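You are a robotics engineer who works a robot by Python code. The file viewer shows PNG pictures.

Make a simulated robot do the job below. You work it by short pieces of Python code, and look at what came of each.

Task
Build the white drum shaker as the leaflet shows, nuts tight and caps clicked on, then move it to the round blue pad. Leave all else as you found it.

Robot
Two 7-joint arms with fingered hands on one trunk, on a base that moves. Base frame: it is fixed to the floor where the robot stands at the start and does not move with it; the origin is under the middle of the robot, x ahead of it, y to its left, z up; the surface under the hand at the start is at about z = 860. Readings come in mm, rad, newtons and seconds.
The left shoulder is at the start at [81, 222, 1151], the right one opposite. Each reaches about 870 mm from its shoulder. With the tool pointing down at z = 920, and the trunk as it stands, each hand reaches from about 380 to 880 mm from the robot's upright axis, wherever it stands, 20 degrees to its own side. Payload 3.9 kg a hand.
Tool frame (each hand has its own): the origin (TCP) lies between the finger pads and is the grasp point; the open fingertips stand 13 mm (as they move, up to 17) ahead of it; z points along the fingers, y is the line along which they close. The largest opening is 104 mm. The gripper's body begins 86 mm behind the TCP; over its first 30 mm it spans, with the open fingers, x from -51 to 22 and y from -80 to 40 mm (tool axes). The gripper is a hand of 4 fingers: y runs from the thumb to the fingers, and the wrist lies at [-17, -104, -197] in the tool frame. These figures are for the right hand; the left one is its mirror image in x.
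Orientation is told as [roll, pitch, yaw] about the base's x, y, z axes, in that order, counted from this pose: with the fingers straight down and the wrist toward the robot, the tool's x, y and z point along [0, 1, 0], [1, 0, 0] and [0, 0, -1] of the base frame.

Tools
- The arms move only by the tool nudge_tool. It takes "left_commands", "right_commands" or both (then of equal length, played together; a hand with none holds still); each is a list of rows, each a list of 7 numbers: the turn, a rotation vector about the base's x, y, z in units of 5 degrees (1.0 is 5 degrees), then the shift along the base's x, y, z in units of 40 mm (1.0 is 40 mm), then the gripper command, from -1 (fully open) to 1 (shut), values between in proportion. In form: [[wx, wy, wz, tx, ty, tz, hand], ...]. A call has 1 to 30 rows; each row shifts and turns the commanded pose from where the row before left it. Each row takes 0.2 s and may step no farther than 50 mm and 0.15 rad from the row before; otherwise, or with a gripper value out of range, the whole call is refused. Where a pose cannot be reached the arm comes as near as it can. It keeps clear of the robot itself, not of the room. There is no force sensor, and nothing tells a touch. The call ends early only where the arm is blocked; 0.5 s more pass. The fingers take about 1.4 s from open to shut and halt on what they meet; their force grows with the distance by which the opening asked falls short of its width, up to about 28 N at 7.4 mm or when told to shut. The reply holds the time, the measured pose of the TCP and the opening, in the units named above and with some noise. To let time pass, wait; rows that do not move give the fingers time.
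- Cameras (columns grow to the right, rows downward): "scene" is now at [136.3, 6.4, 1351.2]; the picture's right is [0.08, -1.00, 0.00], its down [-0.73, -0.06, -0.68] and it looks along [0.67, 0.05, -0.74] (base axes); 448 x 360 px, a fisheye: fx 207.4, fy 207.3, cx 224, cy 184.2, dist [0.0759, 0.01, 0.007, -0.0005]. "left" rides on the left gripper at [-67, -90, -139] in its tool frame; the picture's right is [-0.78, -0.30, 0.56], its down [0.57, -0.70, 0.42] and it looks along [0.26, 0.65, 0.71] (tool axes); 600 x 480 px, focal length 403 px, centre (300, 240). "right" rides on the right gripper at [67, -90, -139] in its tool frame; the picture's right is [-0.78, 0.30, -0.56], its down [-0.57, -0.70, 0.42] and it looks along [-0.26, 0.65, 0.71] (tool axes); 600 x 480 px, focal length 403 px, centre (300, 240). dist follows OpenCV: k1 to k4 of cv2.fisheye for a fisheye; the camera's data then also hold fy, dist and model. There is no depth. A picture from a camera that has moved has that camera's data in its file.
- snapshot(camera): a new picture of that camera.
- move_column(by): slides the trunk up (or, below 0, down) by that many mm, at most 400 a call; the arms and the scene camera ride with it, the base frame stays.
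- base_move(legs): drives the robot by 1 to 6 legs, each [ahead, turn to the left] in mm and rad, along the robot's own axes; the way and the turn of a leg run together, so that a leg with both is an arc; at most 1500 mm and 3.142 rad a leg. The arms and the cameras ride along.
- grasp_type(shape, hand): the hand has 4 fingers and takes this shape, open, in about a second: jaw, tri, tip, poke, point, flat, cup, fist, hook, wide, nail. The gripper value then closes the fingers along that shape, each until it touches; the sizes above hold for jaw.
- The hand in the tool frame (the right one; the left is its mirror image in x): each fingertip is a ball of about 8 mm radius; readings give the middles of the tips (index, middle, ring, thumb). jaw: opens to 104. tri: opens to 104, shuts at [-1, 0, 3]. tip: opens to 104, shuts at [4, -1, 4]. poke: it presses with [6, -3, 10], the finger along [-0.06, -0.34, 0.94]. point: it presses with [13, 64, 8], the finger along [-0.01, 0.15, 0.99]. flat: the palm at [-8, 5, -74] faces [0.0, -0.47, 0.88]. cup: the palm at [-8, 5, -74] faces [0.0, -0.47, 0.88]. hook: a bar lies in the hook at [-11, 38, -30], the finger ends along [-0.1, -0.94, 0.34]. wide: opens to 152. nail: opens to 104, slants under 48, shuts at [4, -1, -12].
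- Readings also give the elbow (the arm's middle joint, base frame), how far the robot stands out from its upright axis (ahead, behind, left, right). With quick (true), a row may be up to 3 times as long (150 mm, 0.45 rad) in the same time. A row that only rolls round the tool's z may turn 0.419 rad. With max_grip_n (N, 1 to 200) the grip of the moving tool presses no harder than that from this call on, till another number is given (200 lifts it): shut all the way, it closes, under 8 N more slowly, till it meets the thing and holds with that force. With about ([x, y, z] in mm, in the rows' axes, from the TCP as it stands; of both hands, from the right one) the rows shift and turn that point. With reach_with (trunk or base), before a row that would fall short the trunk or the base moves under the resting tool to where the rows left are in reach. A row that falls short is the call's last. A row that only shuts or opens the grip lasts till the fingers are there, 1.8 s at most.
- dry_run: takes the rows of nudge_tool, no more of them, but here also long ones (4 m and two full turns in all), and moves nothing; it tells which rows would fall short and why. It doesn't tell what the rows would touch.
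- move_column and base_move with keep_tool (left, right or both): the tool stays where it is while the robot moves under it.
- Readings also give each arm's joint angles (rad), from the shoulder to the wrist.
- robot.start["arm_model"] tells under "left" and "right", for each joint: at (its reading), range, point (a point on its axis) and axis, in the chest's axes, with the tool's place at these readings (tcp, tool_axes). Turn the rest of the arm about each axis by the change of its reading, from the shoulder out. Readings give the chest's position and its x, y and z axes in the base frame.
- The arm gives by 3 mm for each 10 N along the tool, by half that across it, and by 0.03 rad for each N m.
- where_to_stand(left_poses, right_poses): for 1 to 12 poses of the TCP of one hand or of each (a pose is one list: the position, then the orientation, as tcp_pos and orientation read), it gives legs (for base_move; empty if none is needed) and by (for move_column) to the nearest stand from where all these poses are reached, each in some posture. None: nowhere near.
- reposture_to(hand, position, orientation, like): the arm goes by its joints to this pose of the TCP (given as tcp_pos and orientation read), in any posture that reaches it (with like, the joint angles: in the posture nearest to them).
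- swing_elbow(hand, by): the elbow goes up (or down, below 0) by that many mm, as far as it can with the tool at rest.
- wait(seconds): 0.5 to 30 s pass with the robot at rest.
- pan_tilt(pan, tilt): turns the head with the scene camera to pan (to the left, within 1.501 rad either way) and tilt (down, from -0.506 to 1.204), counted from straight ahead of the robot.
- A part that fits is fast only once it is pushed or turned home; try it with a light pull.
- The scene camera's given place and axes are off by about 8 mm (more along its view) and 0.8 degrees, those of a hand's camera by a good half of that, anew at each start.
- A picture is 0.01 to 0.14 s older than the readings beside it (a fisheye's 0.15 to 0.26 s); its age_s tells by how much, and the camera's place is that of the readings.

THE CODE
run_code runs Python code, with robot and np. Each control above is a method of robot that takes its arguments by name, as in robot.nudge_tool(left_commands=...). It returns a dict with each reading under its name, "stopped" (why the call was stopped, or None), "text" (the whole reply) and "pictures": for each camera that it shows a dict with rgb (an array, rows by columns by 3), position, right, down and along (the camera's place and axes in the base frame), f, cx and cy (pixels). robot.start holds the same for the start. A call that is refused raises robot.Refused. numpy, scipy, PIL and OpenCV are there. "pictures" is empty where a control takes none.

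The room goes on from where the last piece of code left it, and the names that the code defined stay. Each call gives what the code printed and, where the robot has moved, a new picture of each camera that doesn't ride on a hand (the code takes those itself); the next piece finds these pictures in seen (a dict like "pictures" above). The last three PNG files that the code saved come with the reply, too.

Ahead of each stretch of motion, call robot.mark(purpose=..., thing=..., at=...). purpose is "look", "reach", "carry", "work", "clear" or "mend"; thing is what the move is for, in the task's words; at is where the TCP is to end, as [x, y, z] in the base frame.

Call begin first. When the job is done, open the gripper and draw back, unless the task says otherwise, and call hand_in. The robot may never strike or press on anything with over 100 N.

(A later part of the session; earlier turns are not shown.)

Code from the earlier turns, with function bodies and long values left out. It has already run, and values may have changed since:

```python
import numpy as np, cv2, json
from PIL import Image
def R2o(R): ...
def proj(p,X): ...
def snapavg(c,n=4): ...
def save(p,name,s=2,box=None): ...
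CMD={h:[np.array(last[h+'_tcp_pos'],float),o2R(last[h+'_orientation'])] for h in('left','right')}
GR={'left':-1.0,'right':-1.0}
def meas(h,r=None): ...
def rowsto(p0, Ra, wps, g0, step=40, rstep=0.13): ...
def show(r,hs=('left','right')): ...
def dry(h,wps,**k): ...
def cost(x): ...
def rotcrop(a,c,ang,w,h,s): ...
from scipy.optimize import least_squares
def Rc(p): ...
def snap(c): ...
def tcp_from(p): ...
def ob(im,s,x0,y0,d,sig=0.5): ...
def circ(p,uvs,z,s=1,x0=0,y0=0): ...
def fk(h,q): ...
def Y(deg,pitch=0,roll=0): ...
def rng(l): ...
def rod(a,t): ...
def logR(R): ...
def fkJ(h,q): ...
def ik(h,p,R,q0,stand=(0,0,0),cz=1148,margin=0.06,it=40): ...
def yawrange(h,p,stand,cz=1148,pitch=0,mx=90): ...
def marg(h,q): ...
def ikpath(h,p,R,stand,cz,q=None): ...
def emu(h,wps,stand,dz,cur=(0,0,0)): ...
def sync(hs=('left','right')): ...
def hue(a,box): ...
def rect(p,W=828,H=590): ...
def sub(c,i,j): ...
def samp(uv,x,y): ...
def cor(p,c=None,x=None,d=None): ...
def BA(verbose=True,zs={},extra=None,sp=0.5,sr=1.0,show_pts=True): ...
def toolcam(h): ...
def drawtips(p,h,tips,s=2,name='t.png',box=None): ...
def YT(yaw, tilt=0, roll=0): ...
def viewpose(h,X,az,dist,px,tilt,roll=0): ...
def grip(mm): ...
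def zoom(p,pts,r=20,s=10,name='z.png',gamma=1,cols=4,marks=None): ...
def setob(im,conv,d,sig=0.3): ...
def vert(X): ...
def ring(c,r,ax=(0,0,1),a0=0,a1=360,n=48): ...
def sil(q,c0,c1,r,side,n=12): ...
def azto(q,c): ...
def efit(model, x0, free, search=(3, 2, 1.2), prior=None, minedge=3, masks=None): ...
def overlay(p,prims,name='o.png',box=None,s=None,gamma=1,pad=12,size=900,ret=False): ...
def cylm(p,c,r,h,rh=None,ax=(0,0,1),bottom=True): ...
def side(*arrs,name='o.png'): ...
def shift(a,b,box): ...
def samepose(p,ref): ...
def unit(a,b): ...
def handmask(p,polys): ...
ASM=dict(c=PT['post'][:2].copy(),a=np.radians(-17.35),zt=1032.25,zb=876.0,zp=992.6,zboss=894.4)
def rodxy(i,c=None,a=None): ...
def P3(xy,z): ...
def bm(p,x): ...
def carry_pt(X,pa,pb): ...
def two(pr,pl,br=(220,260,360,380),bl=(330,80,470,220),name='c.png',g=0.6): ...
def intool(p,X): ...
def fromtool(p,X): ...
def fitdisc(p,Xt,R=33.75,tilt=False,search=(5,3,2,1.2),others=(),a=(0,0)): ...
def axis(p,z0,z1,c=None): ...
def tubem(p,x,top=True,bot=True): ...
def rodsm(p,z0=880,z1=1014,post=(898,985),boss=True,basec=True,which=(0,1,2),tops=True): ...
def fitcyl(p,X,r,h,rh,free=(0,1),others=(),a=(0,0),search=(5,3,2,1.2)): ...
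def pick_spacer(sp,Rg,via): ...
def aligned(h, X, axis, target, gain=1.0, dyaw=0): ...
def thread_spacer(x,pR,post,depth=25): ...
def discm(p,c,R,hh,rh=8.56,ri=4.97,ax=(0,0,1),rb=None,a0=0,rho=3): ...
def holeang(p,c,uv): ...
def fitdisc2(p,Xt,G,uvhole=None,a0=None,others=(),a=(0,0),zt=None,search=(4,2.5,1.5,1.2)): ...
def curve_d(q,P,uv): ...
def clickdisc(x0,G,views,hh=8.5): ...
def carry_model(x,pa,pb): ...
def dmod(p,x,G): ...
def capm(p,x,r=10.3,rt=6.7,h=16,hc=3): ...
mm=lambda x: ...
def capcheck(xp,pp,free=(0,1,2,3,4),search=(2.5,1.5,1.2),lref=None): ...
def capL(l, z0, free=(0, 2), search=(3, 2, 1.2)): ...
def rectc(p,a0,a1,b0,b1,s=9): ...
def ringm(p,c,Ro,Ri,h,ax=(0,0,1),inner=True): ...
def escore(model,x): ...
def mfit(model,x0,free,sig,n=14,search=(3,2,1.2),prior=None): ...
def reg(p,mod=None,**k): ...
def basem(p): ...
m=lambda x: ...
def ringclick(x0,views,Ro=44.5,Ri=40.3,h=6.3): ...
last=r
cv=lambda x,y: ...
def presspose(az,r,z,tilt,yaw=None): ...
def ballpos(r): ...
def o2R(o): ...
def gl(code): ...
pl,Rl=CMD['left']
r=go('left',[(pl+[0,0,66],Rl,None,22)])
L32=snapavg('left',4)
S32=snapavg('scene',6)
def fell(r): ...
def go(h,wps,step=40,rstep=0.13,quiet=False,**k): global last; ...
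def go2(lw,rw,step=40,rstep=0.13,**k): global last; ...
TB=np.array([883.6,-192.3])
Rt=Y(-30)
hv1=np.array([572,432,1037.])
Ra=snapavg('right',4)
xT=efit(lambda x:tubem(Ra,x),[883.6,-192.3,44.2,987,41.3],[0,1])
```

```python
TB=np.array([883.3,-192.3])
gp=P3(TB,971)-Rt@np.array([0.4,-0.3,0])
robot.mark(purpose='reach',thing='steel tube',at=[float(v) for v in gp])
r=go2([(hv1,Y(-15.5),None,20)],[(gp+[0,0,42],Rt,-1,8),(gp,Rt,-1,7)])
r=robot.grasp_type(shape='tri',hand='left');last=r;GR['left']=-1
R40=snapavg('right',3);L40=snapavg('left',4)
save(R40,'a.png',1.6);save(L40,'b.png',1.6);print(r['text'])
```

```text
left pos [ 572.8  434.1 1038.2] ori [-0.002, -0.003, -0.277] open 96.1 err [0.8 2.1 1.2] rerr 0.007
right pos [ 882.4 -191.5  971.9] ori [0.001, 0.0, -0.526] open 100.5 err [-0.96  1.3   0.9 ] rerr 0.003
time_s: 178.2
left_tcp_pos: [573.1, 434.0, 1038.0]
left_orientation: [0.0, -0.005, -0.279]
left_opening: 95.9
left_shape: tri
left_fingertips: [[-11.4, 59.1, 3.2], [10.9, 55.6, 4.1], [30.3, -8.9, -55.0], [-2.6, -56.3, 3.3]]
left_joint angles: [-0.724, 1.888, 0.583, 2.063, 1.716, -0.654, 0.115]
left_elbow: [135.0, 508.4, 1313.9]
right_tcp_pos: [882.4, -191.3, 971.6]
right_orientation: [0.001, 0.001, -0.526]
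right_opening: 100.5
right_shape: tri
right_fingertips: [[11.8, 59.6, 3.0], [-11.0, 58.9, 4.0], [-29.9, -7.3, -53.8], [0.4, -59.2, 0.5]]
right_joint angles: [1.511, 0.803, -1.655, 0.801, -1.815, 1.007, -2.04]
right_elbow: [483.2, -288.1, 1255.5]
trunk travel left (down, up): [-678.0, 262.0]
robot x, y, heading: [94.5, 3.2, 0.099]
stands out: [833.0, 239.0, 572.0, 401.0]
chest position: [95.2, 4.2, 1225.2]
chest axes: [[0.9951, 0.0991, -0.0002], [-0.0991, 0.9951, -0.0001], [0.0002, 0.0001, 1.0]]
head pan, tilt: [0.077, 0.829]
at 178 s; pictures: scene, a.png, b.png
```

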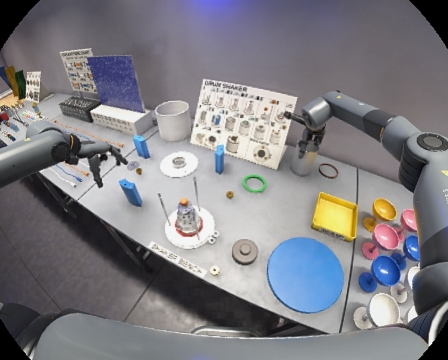

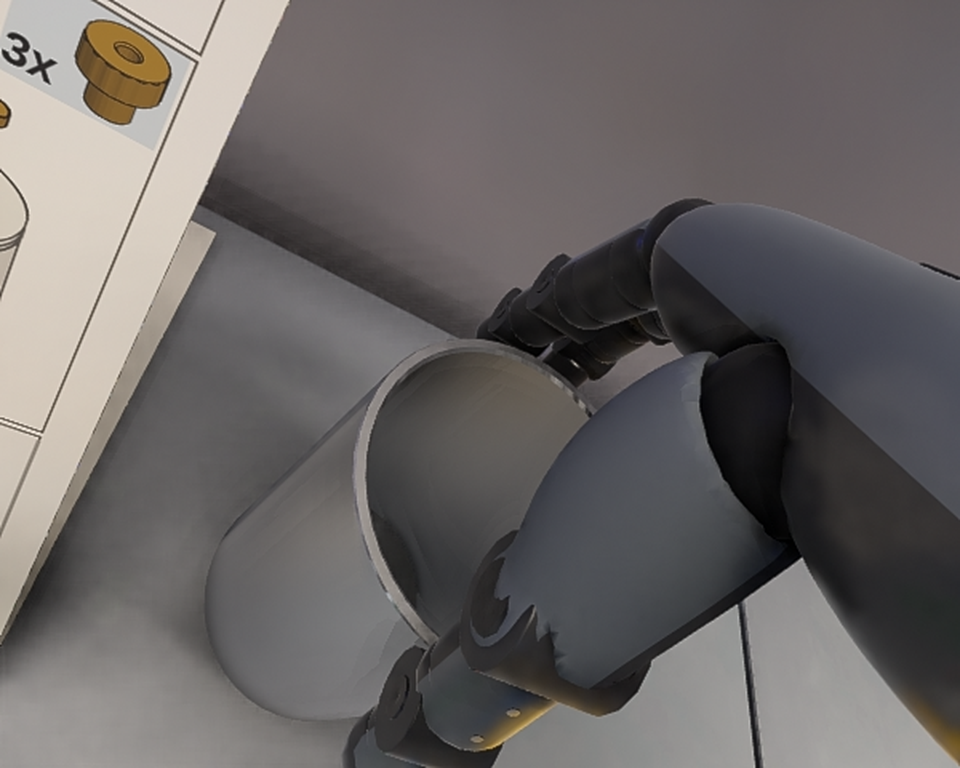

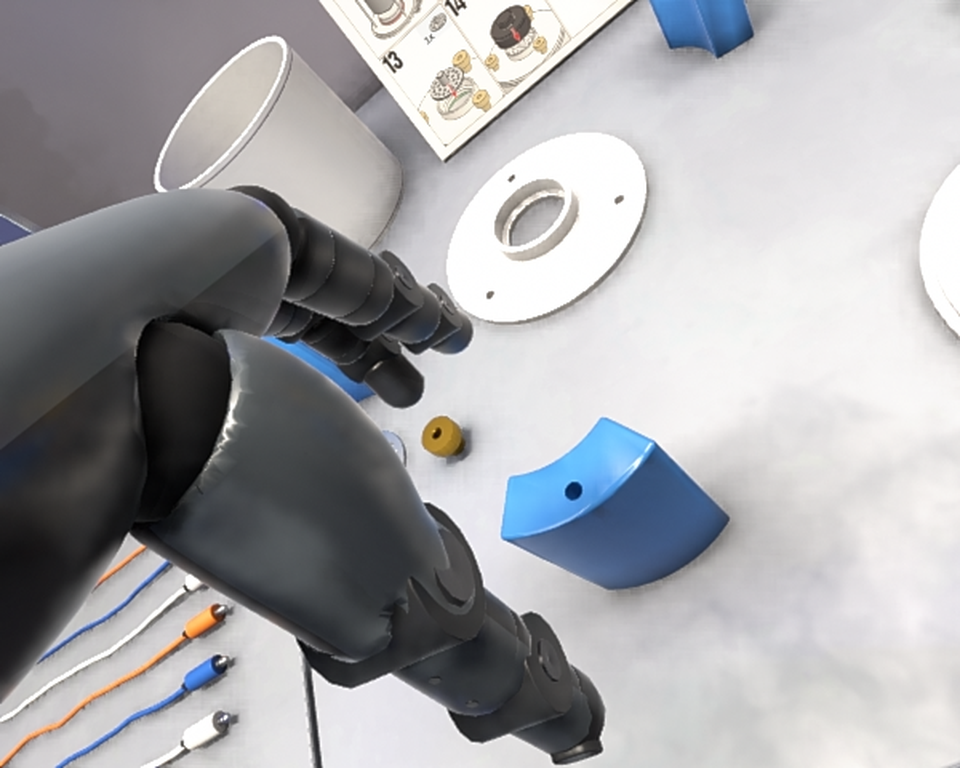

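```python
r=go('right',[(None,None,1)],max_grip_n=24);print(r['right_fingertips'])
robot.mark(purpose='carry',thing='steel tube',at=[float(ASM['c'][0]),float(ASM['c'][1]),990.])
r=go('right',[(gp+[0,0,8],Rt,1,8),(gp+[0,0,25],Rt,1,17)],max_grip_n=24);print(r['right_fingertips'])
R41=snapavg('right',3);save(R41,'a.png',1.6)
```

```text
right pos [ 882.2 -191.4  970.3] ori [0.001, 0.001, -0.526] open 82.6 err [-1.16  1.4  -0.7 ] rerr 0.003
[[11.6, 47.0, 4.7], [-11.5, 48.8, 4.0], [-30.2, -7.2, -54.2], [-0.1, -50.6, 2.4]]
right pos [ 884.5 -192.   995.3] ori [0.001, 0.001, -0.526] open 80.4 err [ 1.14  0.8  -0.7 ] rerr 0.003
[[10.9, 47.4, 4.2], [-12.0, 48.2, 4.1], [-29.9, -5.2, -62.8], [0.4, -49.5, 3.1]]
at 180 s; pictures: scene, a.png
```

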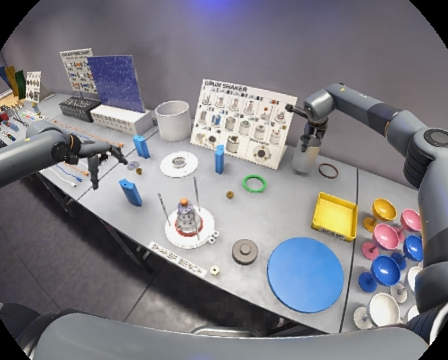

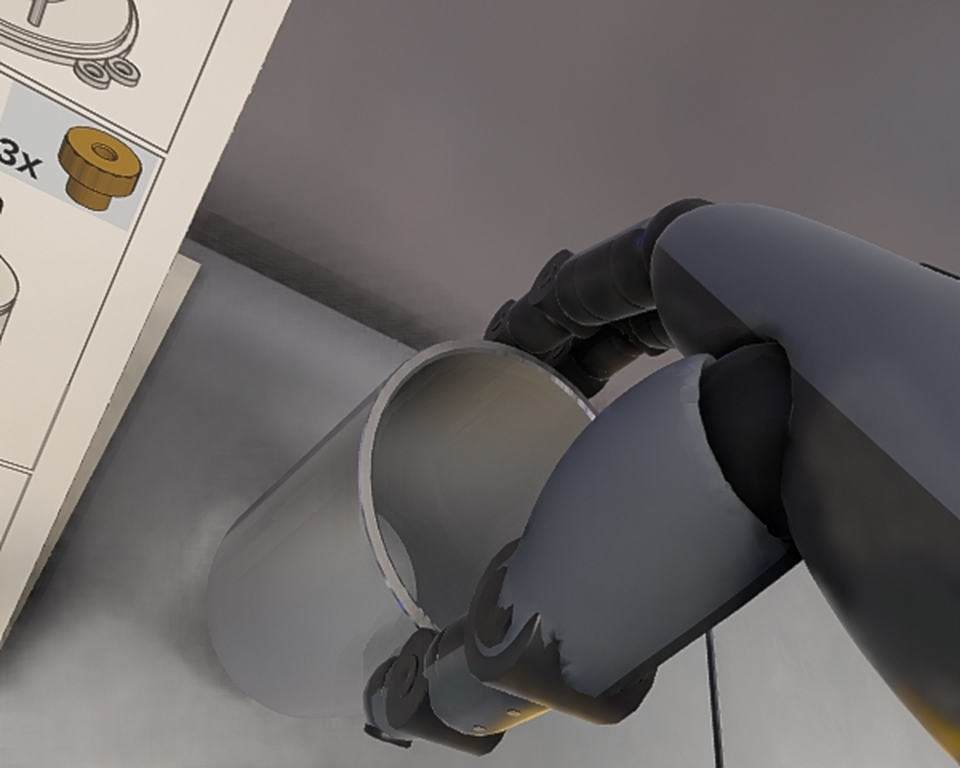

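```python
Rq=Y(-50)
hp=P3(ASM['c'],1152)
r=go('right',[((835,-165,1075),Y(-33),1,40),((720,-10,1150),Y(-41),1,40),((570,158,1152),Y(-49),1,40),(hp,Rq,1,20)],max_grip_n=24)
print(r['right_fingertips'])
R42=snapavg('right',4);S42=snapavg('scene',6);save(R42,'a.png',1.6);save(S42,'b.png',4,(110,60,290,260))
```

```text
right pos [ 542.5  190.4 1152.2] ori [-0.002, 0.002, -0.874] open 80.0 err [-0.09  0.49  0.2 ] rerr 0.003
[[10.9, 47.4, 4.2], [-12.0, 48.2, 4.1], [-30.7, -4.3, -63.7], [0.4, -49.5, 3.1]]
at 185 s; pictures: scene, a.png, b.png
```

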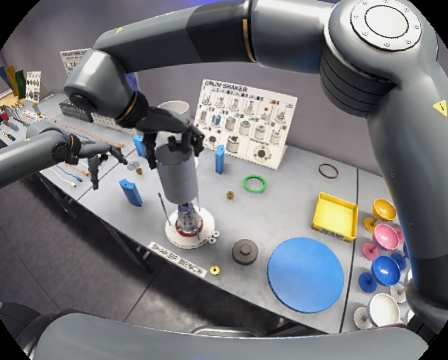

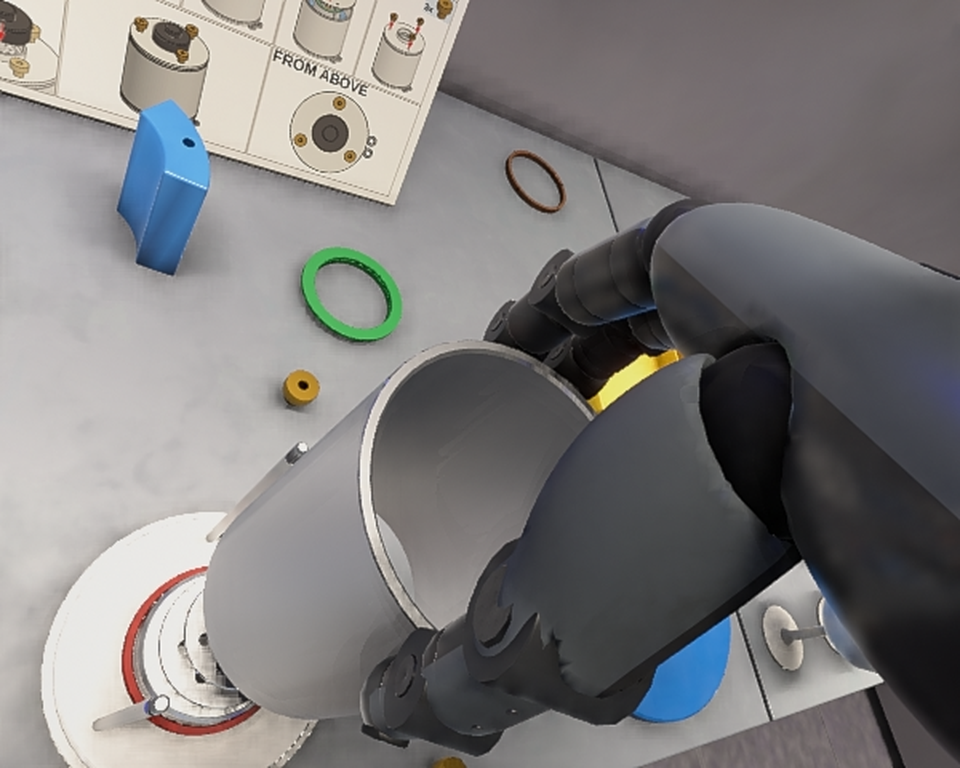

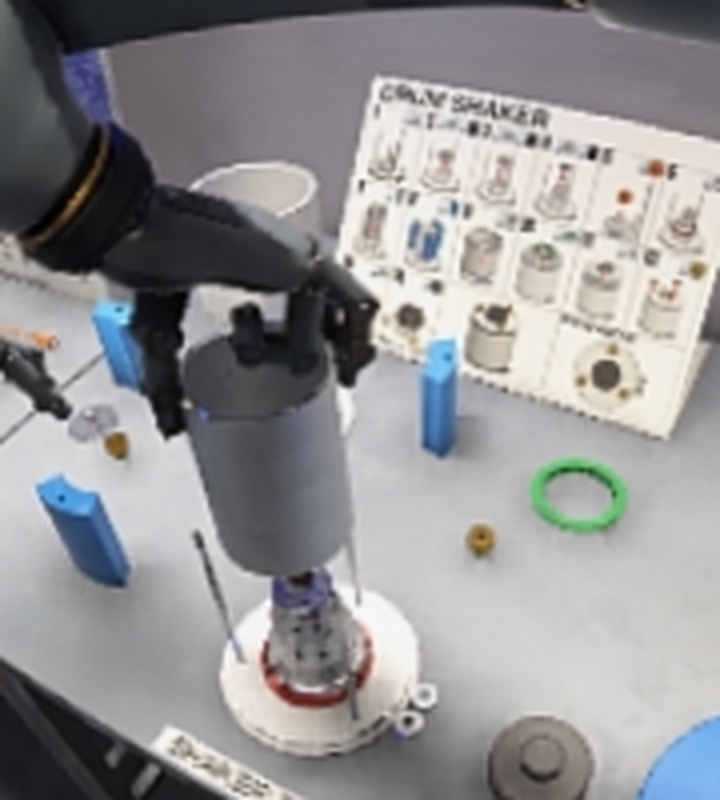

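```python
def tubeh(p,x,H=124.5,Ro=44.2,Ri=41.3,top=True):
    # x: top centre xyz, tilt x, tilt y
    q=cor(p);a=unit(x[3],x[4]);t=np.array(x[:3]);b=t-H*a;az=azto(q,b)
    o=[(p,*sil(q,b,t,Ro,s,20)) for s in(1,-1)]+[(p,*ring(b,Ro,a,az-80,az+80,30))]
    if top:o+=[(p,*ring(t,Ro,a,n=60)),(p,*ring(t,Ri,a,n=60))]
    return o
R42['mask']=None;del R42['mask']
mk=np.zeros((480,600),np.uint8);cv2.fillPoly(mk,[np.array([[222,480],[222,415],[265,388],[300,350],[335,300],[372,255],[600,200],[600,480]])],1);R42['mask']=mk>0
reg(R42,post=None,boss=False,which=(0,1),z0=885,z1=1010)
reg(S42,mod=basem,search=(2.5,1.5,1),sp=1.5,sr=2)
x0=np.r_[ASM['c'],1168,0,0]
xa=efit(lambda x:tubeh(R42,x),x0,[0,1,2,3,4]);print(xa[:3],np.degrees(xa[3:]),'bottom',xa[:3]-124.5*unit(*xa[3:]))
xb=efit(lambda x:tubeh(R42,x)+tubeh(S42,x,top=False),xa,[0,1,2,3,4]);print(xb[:3],np.degrees(xb[3:]),'bottom',xb[:3]-124.5*unit(*xb[3:]))
overlay(R42,tubeh(R42,xb)+rodsm(R42,post=None,boss=False,which=(0,1)),'a.png',box=(10,200,400,480),s=3)
overlay(S42,tubeh(S42,xb)+basem(S42),'b.png',box=(135,125,235,255))
```

```text
reg right [-1.33  0.18  0.23 -1.43  1.75 -0.59] n 115 inl 95
  reg scene [-7.25  0.76  4.51 -1.48  7.89 -2.13] n 193 inl 180
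  fit n 68 inl 48 med 0.37
[ 542.65  188.87 1166.92] [ 0.76 -0.18] bottom [ 541.    189.27 1042.44]
  fit n 123 inl 83 med 0.22
[ 542.8   188.53 1167.01] [ 0.87 -0.4 ] bottom [ 540.91  189.41 1042.53]
a.png (10, 200, 400, 480) 3
b.png (135, 125, 235, 255) 6
at 185 s; pictures: a.png, b.png
```

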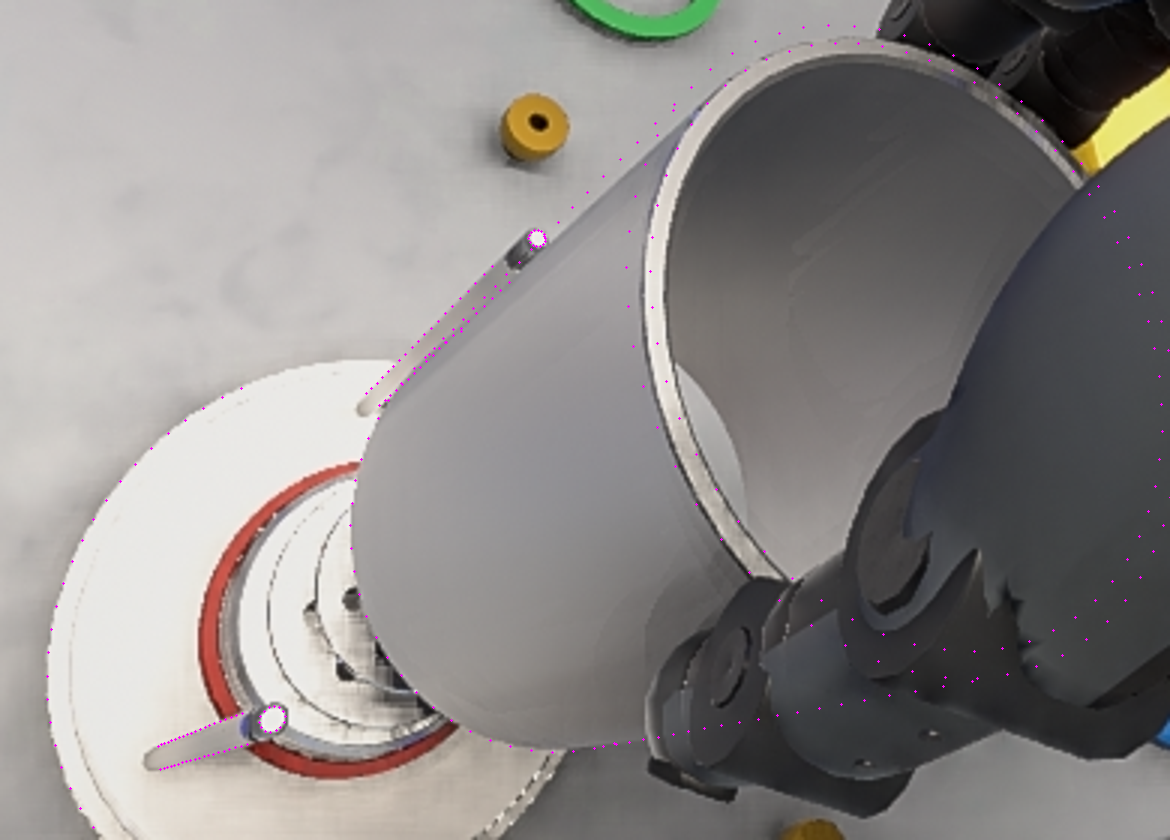

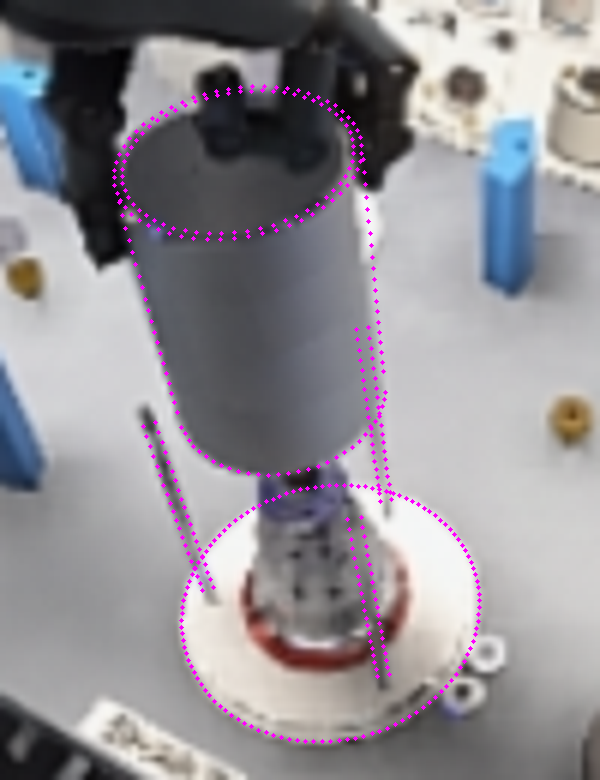

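```python
S42.pop('dp',None)
def basem2(p,which=(1,2),z1=1000):
    c=ASM['c'];q=cor(p);az=azto(q,P3(c,0))
    return [(p,*ring(P3(c,868.5),79.73,a0=az-130,a1=az+130,n=90))]+[(p,*sil(q,P3(rodxy(i),880),P3(rodxy(i),z1),2.85,s,20)) for i in which for s in(1,-1)]
reg(S42,mod=basem2,search=(2.5,1.5,1),sp=1.5,sr=2,which=(1,))
xa=mfit(lambda x:tubeh(R42,x),np.r_[ASM['c'],1165,0,0],[0,1,2,3,4],[1.5,1.5,1.5,.01,.01],n=24);print(xa[:3],np.degrees(xa[3:]),'bottom',xa[:3]-124.5*unit(*xa[3:]))
overlay(R42,tubeh(R42,xa)+rodsm(R42,post=None,boss=False,which=(0,1)),'a.png',box=(10,200,400,480),s=3)
overlay(S42,tubeh(S42,xa)+basem(S42),'b.png',box=(135,125,235,255))
```

```text
reg scene [-1.44  0.69  3.4  -0.91 -0.31 -0.52] n 120 inl 120
   2197 [ 540.56  187.47 1166.84   -0.     -0.01]
   2077 [ 540.24  188.27 1167.42   -0.01   -0.01]
   1592 [ 539.66  189.45 1166.12   -0.01    0.  ]
[ 540.56  187.47 1166.84] [-0.27 -0.84] bottom [ 541.15  189.3  1042.36]
a.png (10, 200, 400, 480) 3
b.png (135, 125, 235, 255) 6
at 185 s; pictures: a.png, b.png
```

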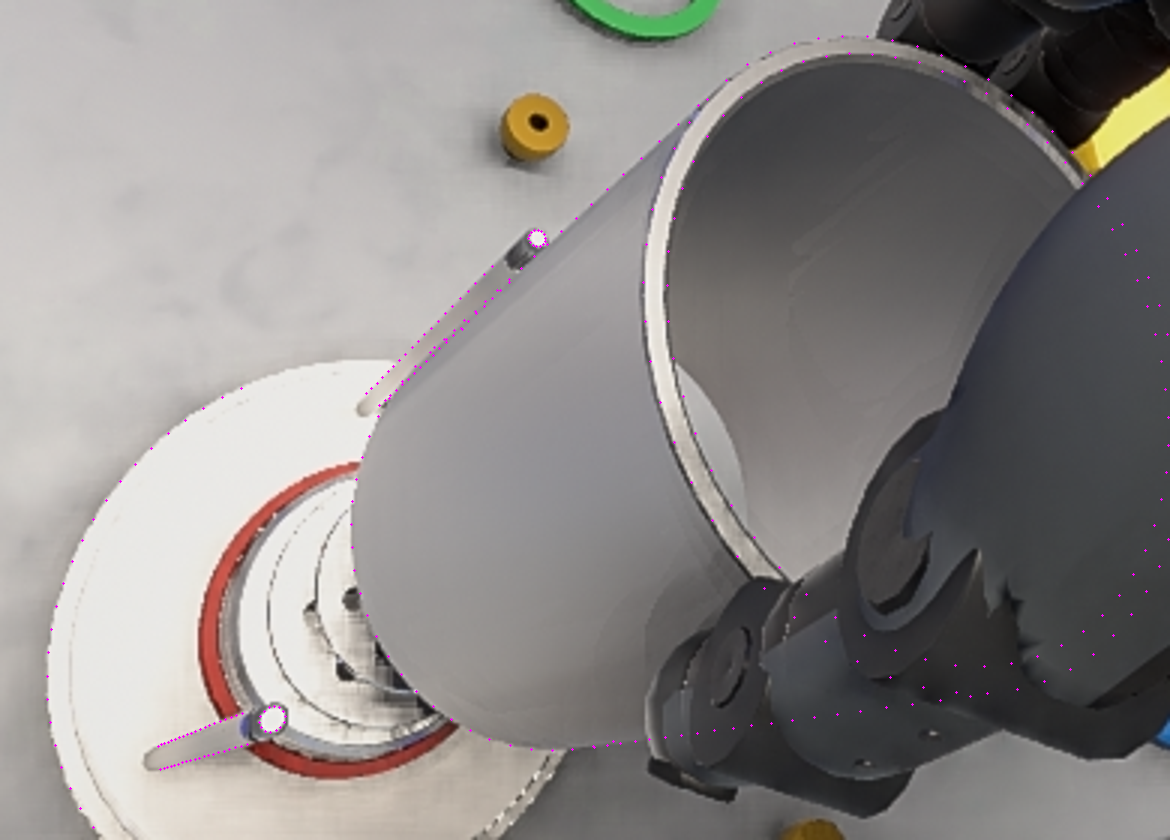

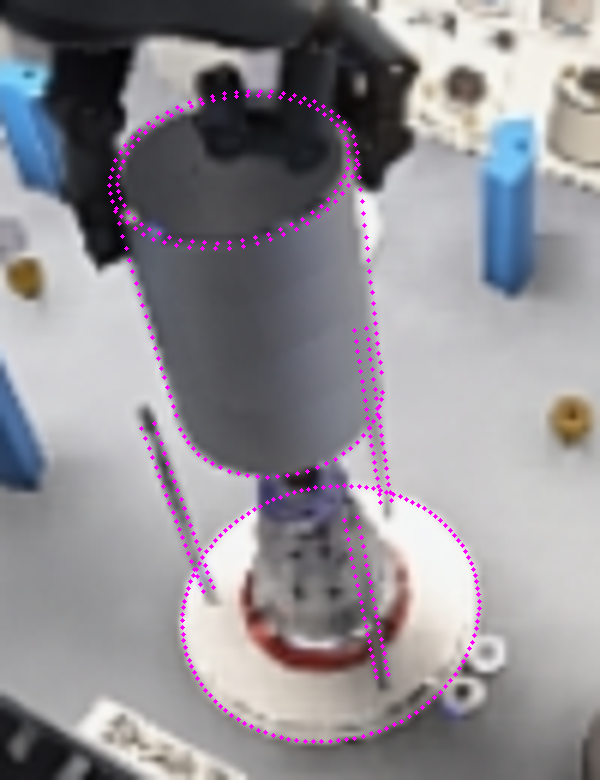

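```python
aT=unit(*xa[3:]);bT=xa[:3]-124.5*aT
p1,R1_=aligned('right',bT,aT,P3(ASM['c'],1020))
p2=p1+[0,0,902-1020]
r=go('right',[(p1,R1_,1,22),(p2+[0,0,12],R1_,1,27),(p2,R1_,1,12)],max_grip_n=24)
R43=snapavg('right',4);R43['mask']=R42['mask'];S43=snapavg('scene',6)
reg(R43,post=None,boss=False,which=(1,),z0=885,z1=1010,tops=False)
xa2=mfit(lambda x:tubeh(R43,x),np.r_[ASM['c'],902+124.5,0,0],[0,1,2,3,4],[1.5,1.5,1.5,.01,.01],n=24);print(xa2[:3],np.degrees(xa2[3:]),'bottom',xa2[:3]-124.5*unit(*xa2[3:]))
overlay(R43,tubeh(R43,xa2)+rodsm(R43,post=None,boss=False,which=(0,1))+ringm(R43,P3(ASM['c'],882),44.5,40.3,6.3,inner=False),'a.png',box=(0,180,400,480),s=3)
overlay(S43,tubeh(S43,xa2)+basem(S43),'b.png',box=(135,160,235,255))
```

```text
right pos [ 544.9  192.7 1010. ] ori [-0.018, -0.007, -0.874] open 80.0 err [ 0.35  0.57 -1.61] rerr 0.005
  reg right [-0.21  0.35  1.84 -0.65 -0.16  0.  ] n 56 inl 47
   2310 [ 542.38  189.33 1024.96    0.     -0.  ]
   2310 [ 542.36  189.36 1025.01    0.     -0.  ]
   2310 [ 542.39  189.31 1024.92    0.     -0.  ]
[ 542.38  189.33 1024.96] [ 0.05 -0.03] bottom [542.26 189.39 900.46]
a.png (0, 180, 400, 480) 3
b.png (135, 160, 235, 255) 9
at 186 s; pictures: scene, a.png, b.png
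```

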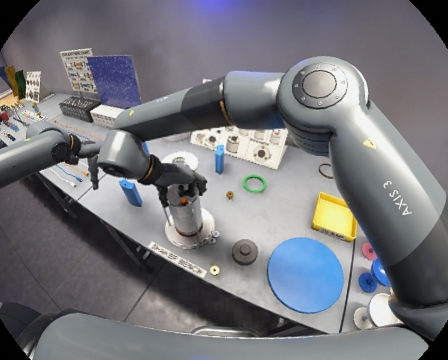

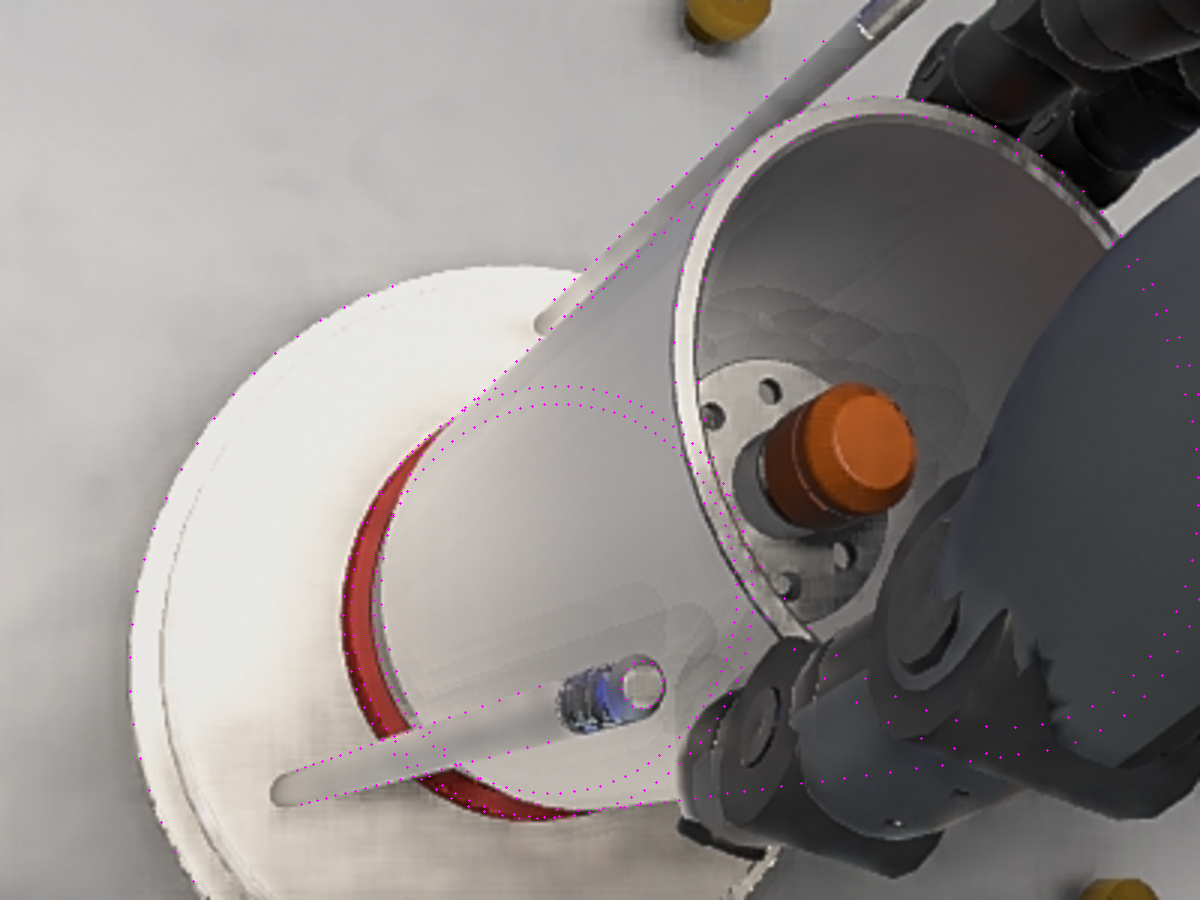

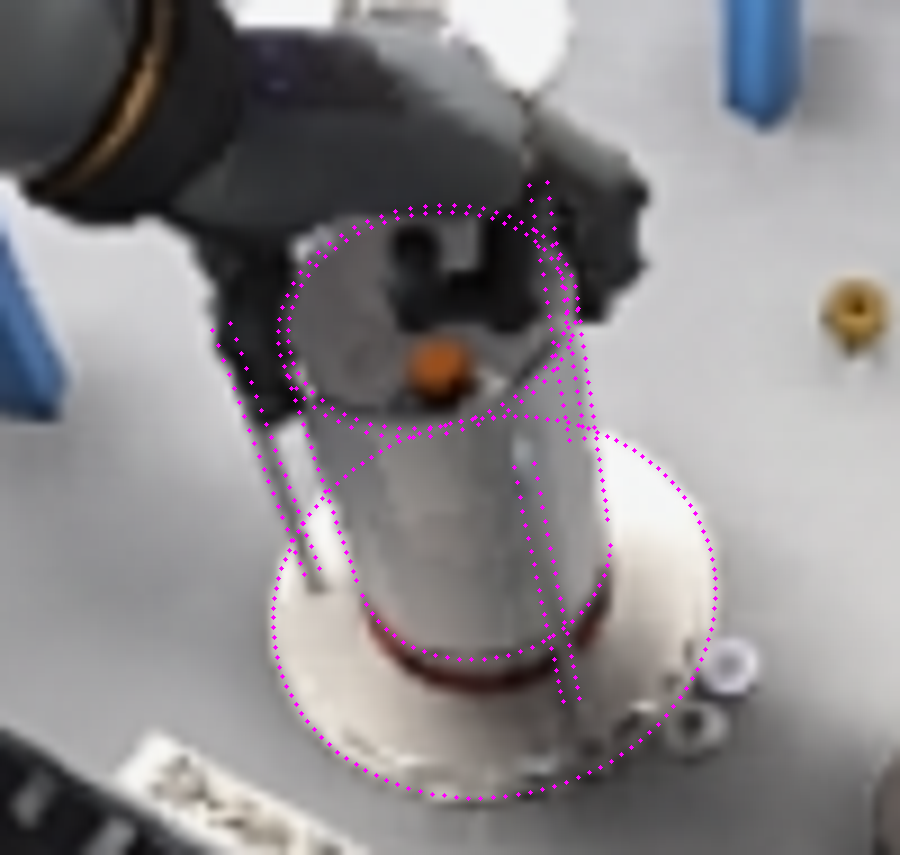

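```python
p3=p2+[0.2,0.3,-21]
r=go('right',[(p3,R1_,1,7)],max_grip_n=24)
R44=snapavg('right',4);R44['mask']=R42['mask']
reg(R44,post=None,boss=False,which=(1,),z0=885,z1=1010,tops=False)
xa3=mfit(lambda x:tubeh(R44,x),np.r_[ASM['c'],882+124.5,0,0],[0,1,2,3,4],[1.5,1.5,1.5,.01,.01],n=24);print(xa3[:3],np.degrees(xa3[3:]),'bottom',xa3[:3]-124.5*unit(*xa3[3:]))
overlay(R44,tubeh(R44,xa3)+rodsm(R44,post=None,boss=False,which=(0,1)),'a.png',box=(0,180,400,480),s=3)
```

```text
right pos [545.1 193.6 993.5] ori [-0.014, -0.004, -0.875] open 79.9 err [0.35 1.17 2.89] rerr 0.005
  reg right [-0.16  0.52  2.35 -0.2  -0.24  0.22] n 53 inl 47
   2233 [ 542.87  189.95 1008.69   -0.     -0.01]
   2232 [ 542.9   189.91 1008.63   -0.     -0.01]
   2229 [ 542.84  189.96 1008.7    -0.     -0.01]
[ 542.87  189.95 1008.69] [-0.02 -0.37] bottom [542.92 190.75 884.19]
a.png (0, 180, 400, 480) 3
at 188 s; pictures: scene, a.png
```

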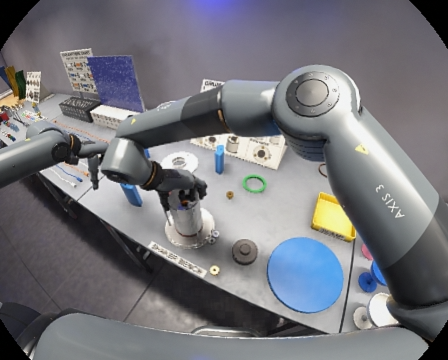

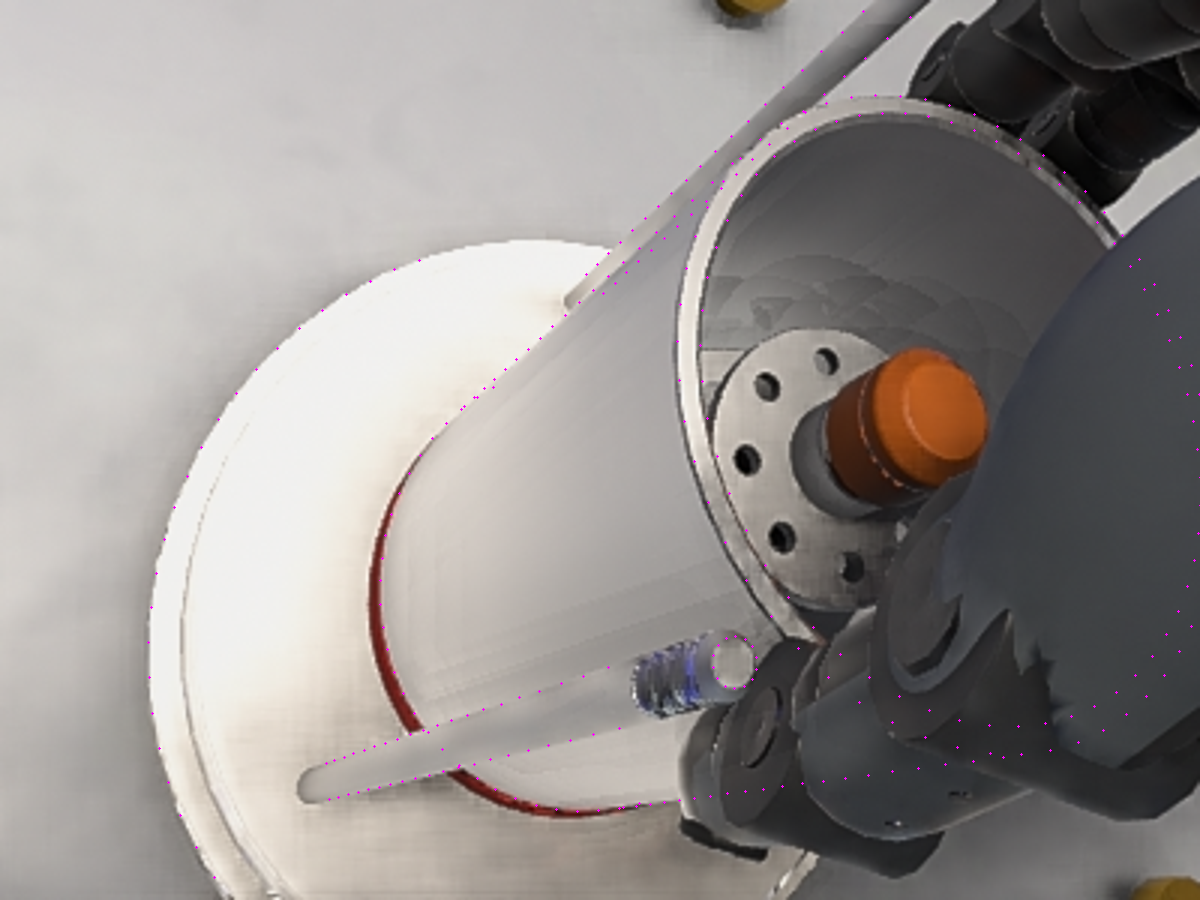

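```python
L40=snapavg('left',6)
c1=zoom(L40,[(385,315)],r=80,s=6,name='a.png')
c2=zoom(R42,[(102,115)],r=62,s=8,name='b.png')
```

```text
a.png [(305, 235)] tile 960
b.png [(40, 53)] tile 992
at 188 s; pictures: a.png, b.png
```

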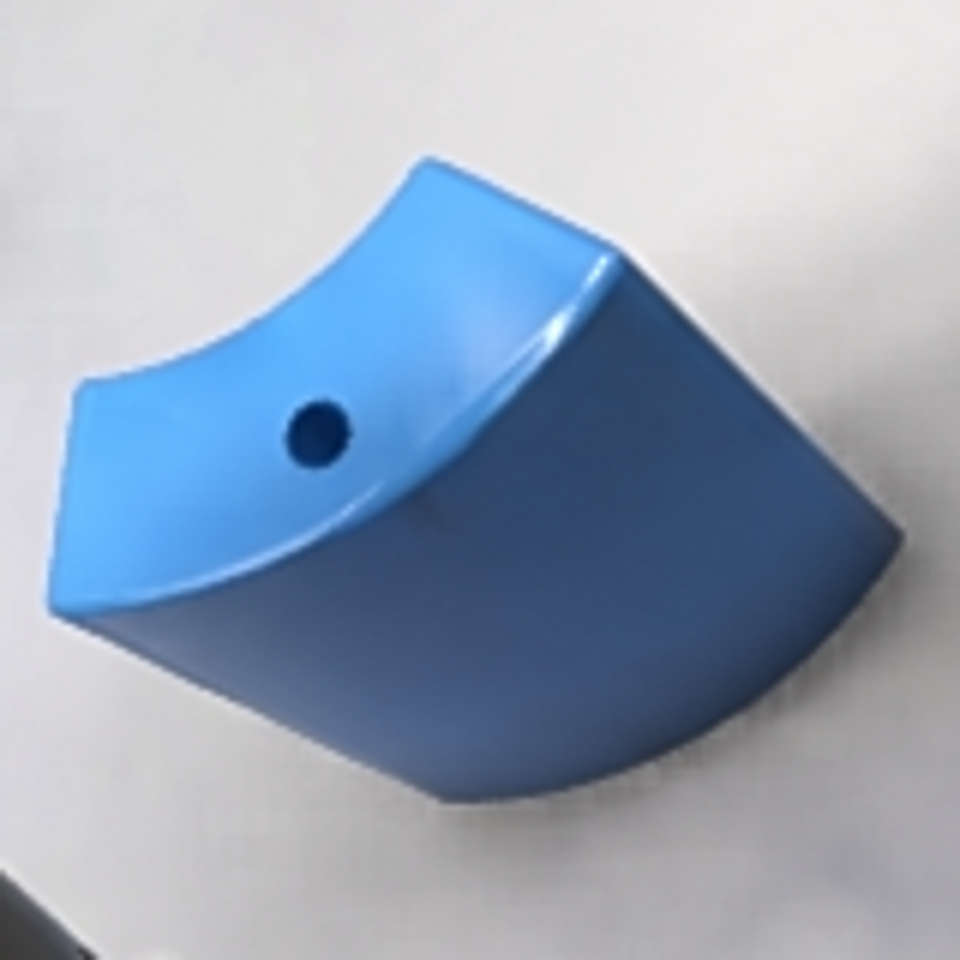

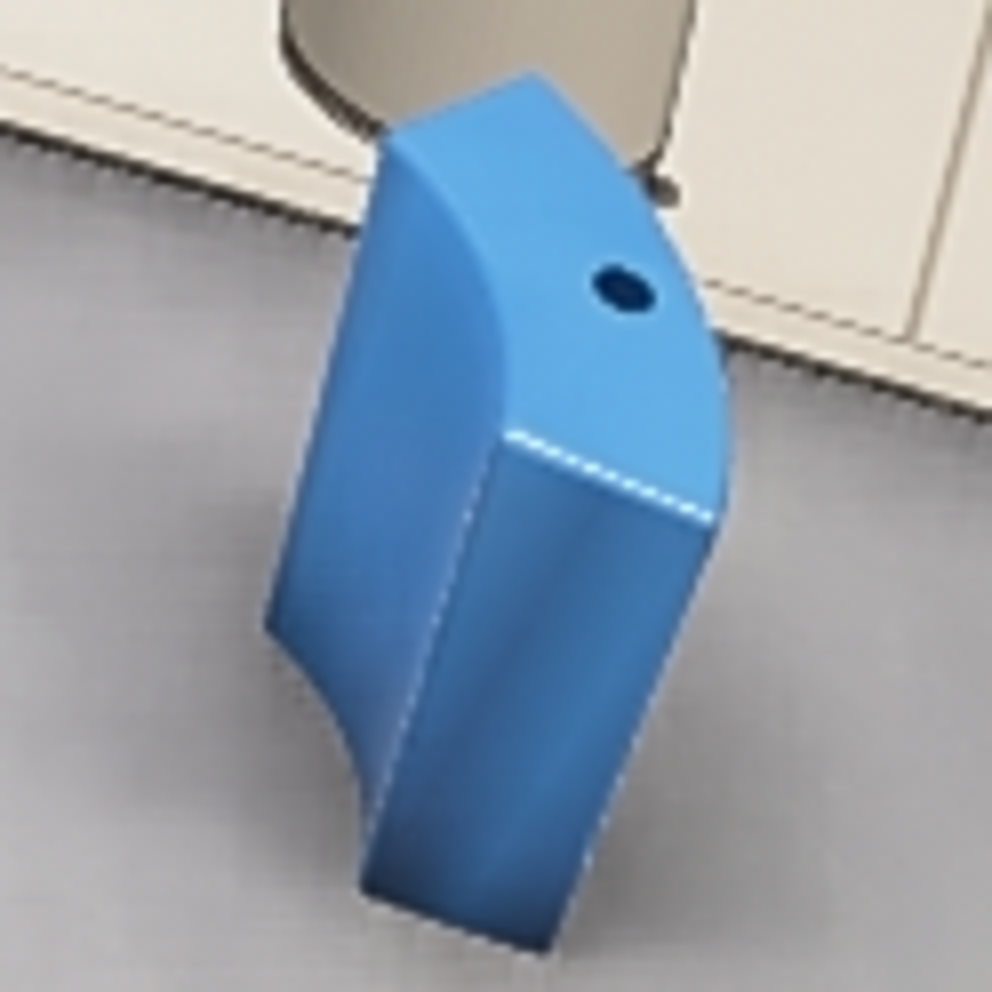

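```python
BG=dict(Ri=46.,Ro=72.,ha=np.radians(29),H=100.,rh=3.5,Rh=62.)
def blockframe(x):
    # x: hole centre on the top face (3), turn u (rad), tilt x, tilt y
    a=unit(x[4],x[5]);u=np.array([np.cos(x[3]),np.sin(x[3]),0]);u=u-a*(u@a);u/=np.linalg.norm(u)
    return np.array(x[:3],float),np.c_[u,np.cross(a,u),a]
def blockloc(g):
    Ri,Ro,ha,H,rh,Rh=[g[k] for k in('Ri','Ro','ha','H','rh','Rh')];P=[];T=[]
    t=np.linspace(-1,1,22)[1:-1]*ha;s=np.linspace(0,1,10)[1:-1];v=np.linspace(0,1,18)[1:-1]
    for z in(0,-H):
        for R_ in(Ri,Ro):P.append(np.c_[R_*np.cos(t)-Rh,R_*np.sin(t),0*t+z]);T.append(np.c_[-np.sin(t),np.cos(t),0*t])
        for e in(ha,-ha):
            r_=Ri+s*(Ro-Ri);P.append(np.c_[r_*np.cos(e)-Rh,r_*np.sin(e),0*s+z]);T.append(np.tile([np.cos(e),np.sin(e),0],(len(s),1)))
    for R_ in(Ri,Ro):
        for e in(ha,-ha):P.append(np.c_[0*v+R_*np.cos(e)-Rh,0*v+R_*np.sin(e),-H*v]);T.append(np.tile([0,0,1.],(len(v),1)))
    w=np.linspace(0,2*np.pi,20,endpoint=False);P.append(np.c_[rh*np.cos(w),rh*np.sin(w),0*w]);T.append(np.c_[-np.sin(w),np.cos(w),0*w])
    return np.vstack(P),np.vstack(T)
def blockvis(p,x,g=None):
    g=g or BG;o,M=blockframe(x);P,T=blockloc(g);c=M.T@(np.array(cor(p)['position'])-o);d=c-P;d/=np.linalg.norm(d,axis=1)[:,None]
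    S=P[:,None,:]+np.arange(0.6,130,0.6)[None,:,None]*d[:,None,:];r_=np.hypot(S[...,0]+g['Rh'],S[...,1]);an=np.abs(np.arctan2(S[...,1],S[...,0]+g['Rh']))
    ins=(r_>g['Ri']+.03)&(r_<g['Ro']-.03)&(an<g['ha']-.001)&(S[...,2]<-.03)&(S[...,2]>-g['H']+.03)
    return ~ins.any(1)
def blockm(p,x,vis,g=None):
    g=g or BG;o,M=blockframe(x);P,T=blockloc(g);return [(p,o+P[vis]@M.T,T[vis]@M.T)]
def geo(z): return dict(Ri=z[0],Ro=z[1],ha=z[2],H=z[3],rh=z[4],Rh=62.)
def blockclick(p,conv,pts,x0,free,gfree=False):
    # pts: {(ring 'i'/'o', side +1/-1, top 1/0) or 'h': (x,y)}
    def f(y):
        x=np.array(x0,float);x[free]=y[:len(free)];g=geo(list(y[len(free):])+[3.5]) if gfree else BG;o,M=blockframe(x);q=cor(p);r=[]
        for k,xy in pts.items():
            if k=='h':P=np.zeros(3)
            else:R_=g['R'+k[0]];P=np.array([R_*np.cos(g['ha'])-62,k[1]*R_*np.sin(g['ha']),0 if k[2] else -g['H']])
            r+=list(proj(q,(o+M@P)[None])[0]-conv(*xy))
        if gfree:r.append(x[2]-g['H']-862.5)
        return np.array(r)
    y0=list(np.array(x0,float)[free])+([BG['Ri'],BG['Ro'],BG['ha'],BG['H']] if gfree else [])
    s=least_squares(f,y0);x=np.array(x0,float);x[free]=s.x[:len(free)];print('rms %.2f'%np.sqrt(np.mean(s.fun**2)),x[:3],np.degrees(x[3:]),s.x[len(free):]);return x,s.x[len(free):]
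xB1,gg=blockclick(L40,c1,{'h':(318,433),('i',1,1):(425,153),('o',1,1):(622,250),('i',-1,1):(77,383),('o',-1,1):(46,610),('o',1,0):(908,538),('o',-1,0):(445,803)},[605,420,962.5,np.radians(164.5),0,0],[0,1,2,3],True)
xB3,g3=blockclick(R42,c2,{'h':(623,290),('i',1,1):(385,135),('o',1,1):(535,68),('i',-1,1):(503,437),('o',-1,1):(722,523),('i',1,0):(265,628),('i',-1,0):(360,893),('o',-1,0):(548,955)},[828,136,962.5,np.radians(-75),0,0],[0,1,2,3],True)
BG.update(geo(list(gg)+[3.5]))
v1=blockvis(L40,xB1);v3=blockvis(R42,xB3)
z=efit(lambda z:blockm(L40,np.r_[z[:2],862.5+z[9],z[2],0,0],v1,geo(z[6:]))+blockm(R42,np.r_[z[3:5],862.5+z[9],z[5],0,0],v3,geo(z[6:])),np.r_[xB1[:2],xB1[3],xB3[:2],xB3[3],gg,3.5],list(range(11)),search=(2,1.5,1.2))
print(z,np.degrees(z[[2,5,8]]))
BG.update(geo(z[6:]));xB1=np.r_[z[:2],862.5+z[9],z[2],0,0];xB3=np.r_[z[3:5],862.5+z[9],z[5],0,0]
overlay(L40,blockm(L40,xB1,v1),'a.png');overlay(R42,blockm(R42,xB3,v3),'b.png')
```

```text
rms 0.20 [599.93 420.79 961.59] [163.   0.   0.] [46.93 71.7   0.51 99.12]
rms 0.21 [829.58 135.34 960.9 ] [-88.63   0.     0.  ] [46.48 71.53  0.51 98.42]
  fit n 279 inl 251 med 0.18
[600.28 421.06   2.84 829.17 135.71  -1.56  46.5   71.82   0.51  98.28
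   3.38] [162.7  -89.43  29.32]
a.png (301, 250, 466, 380) 5
b.png (61, 50, 143, 184) 6
at 188 s; pictures: a.png, b.png
```

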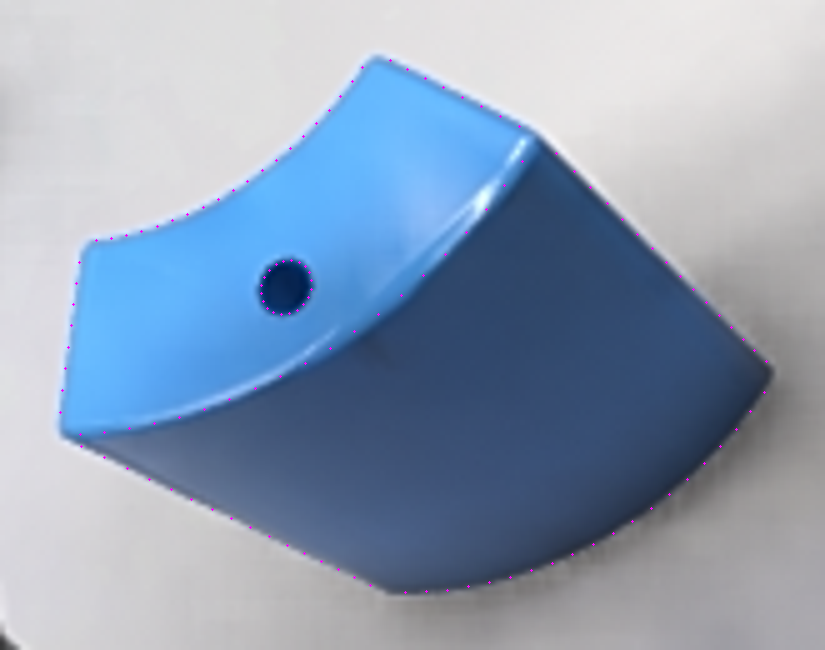

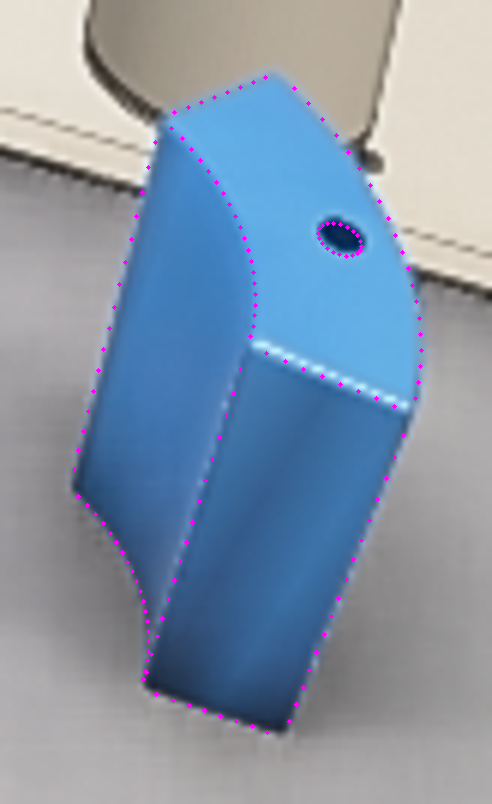

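```python
P2=np.array([[853,499,930.]]);tiles=[]
for n in ['L0','L1','L2','L3','L21','L22','L23','R1','R2','R3','L28','L34','L35','Lb','Lc']:
    p=globals()[n]
    if 'cam' not in p: continue
    q=cor(p);uv=proj(q,P2)[0];dd=(P2[0]-q['position'])@q['along']
    if dd>0 and 20<uv[0]<580 and 20<uv[1]<460:
        print(n,uv,dd);r_=int(403*75/dd)
        tiles.append(np.array(Image.fromarray(p['rgb']).crop((int(uv[0])-r_,int(uv[1])-r_,int(uv[0])+r_,int(uv[1])+r_)).resize((330,330),Image.BICUBIC)))
while len(tiles)%4:tiles.append(tiles[0]*0)
Image.fromarray(np.vstack([np.hstack(tiles[i:i+4]) for i in range(0,len(tiles),4)])).save('a.png')
Sb=snapavg('scene',8);c3=zoom(Sb,[(142,148)],r=22,s=18,name='b.png')
```

```text
L0 [202.99 237.75] 557.5628039764858
L21 [106.59 164.55] 312.25884729037233
L22 [ 34.18 122.06] 271.2204738377034
L23 [ 46.89 129.18] 276.6008414898159
b.png [(120, 126)] tile 792
at 188 s; pictures: a.png, b.png
```

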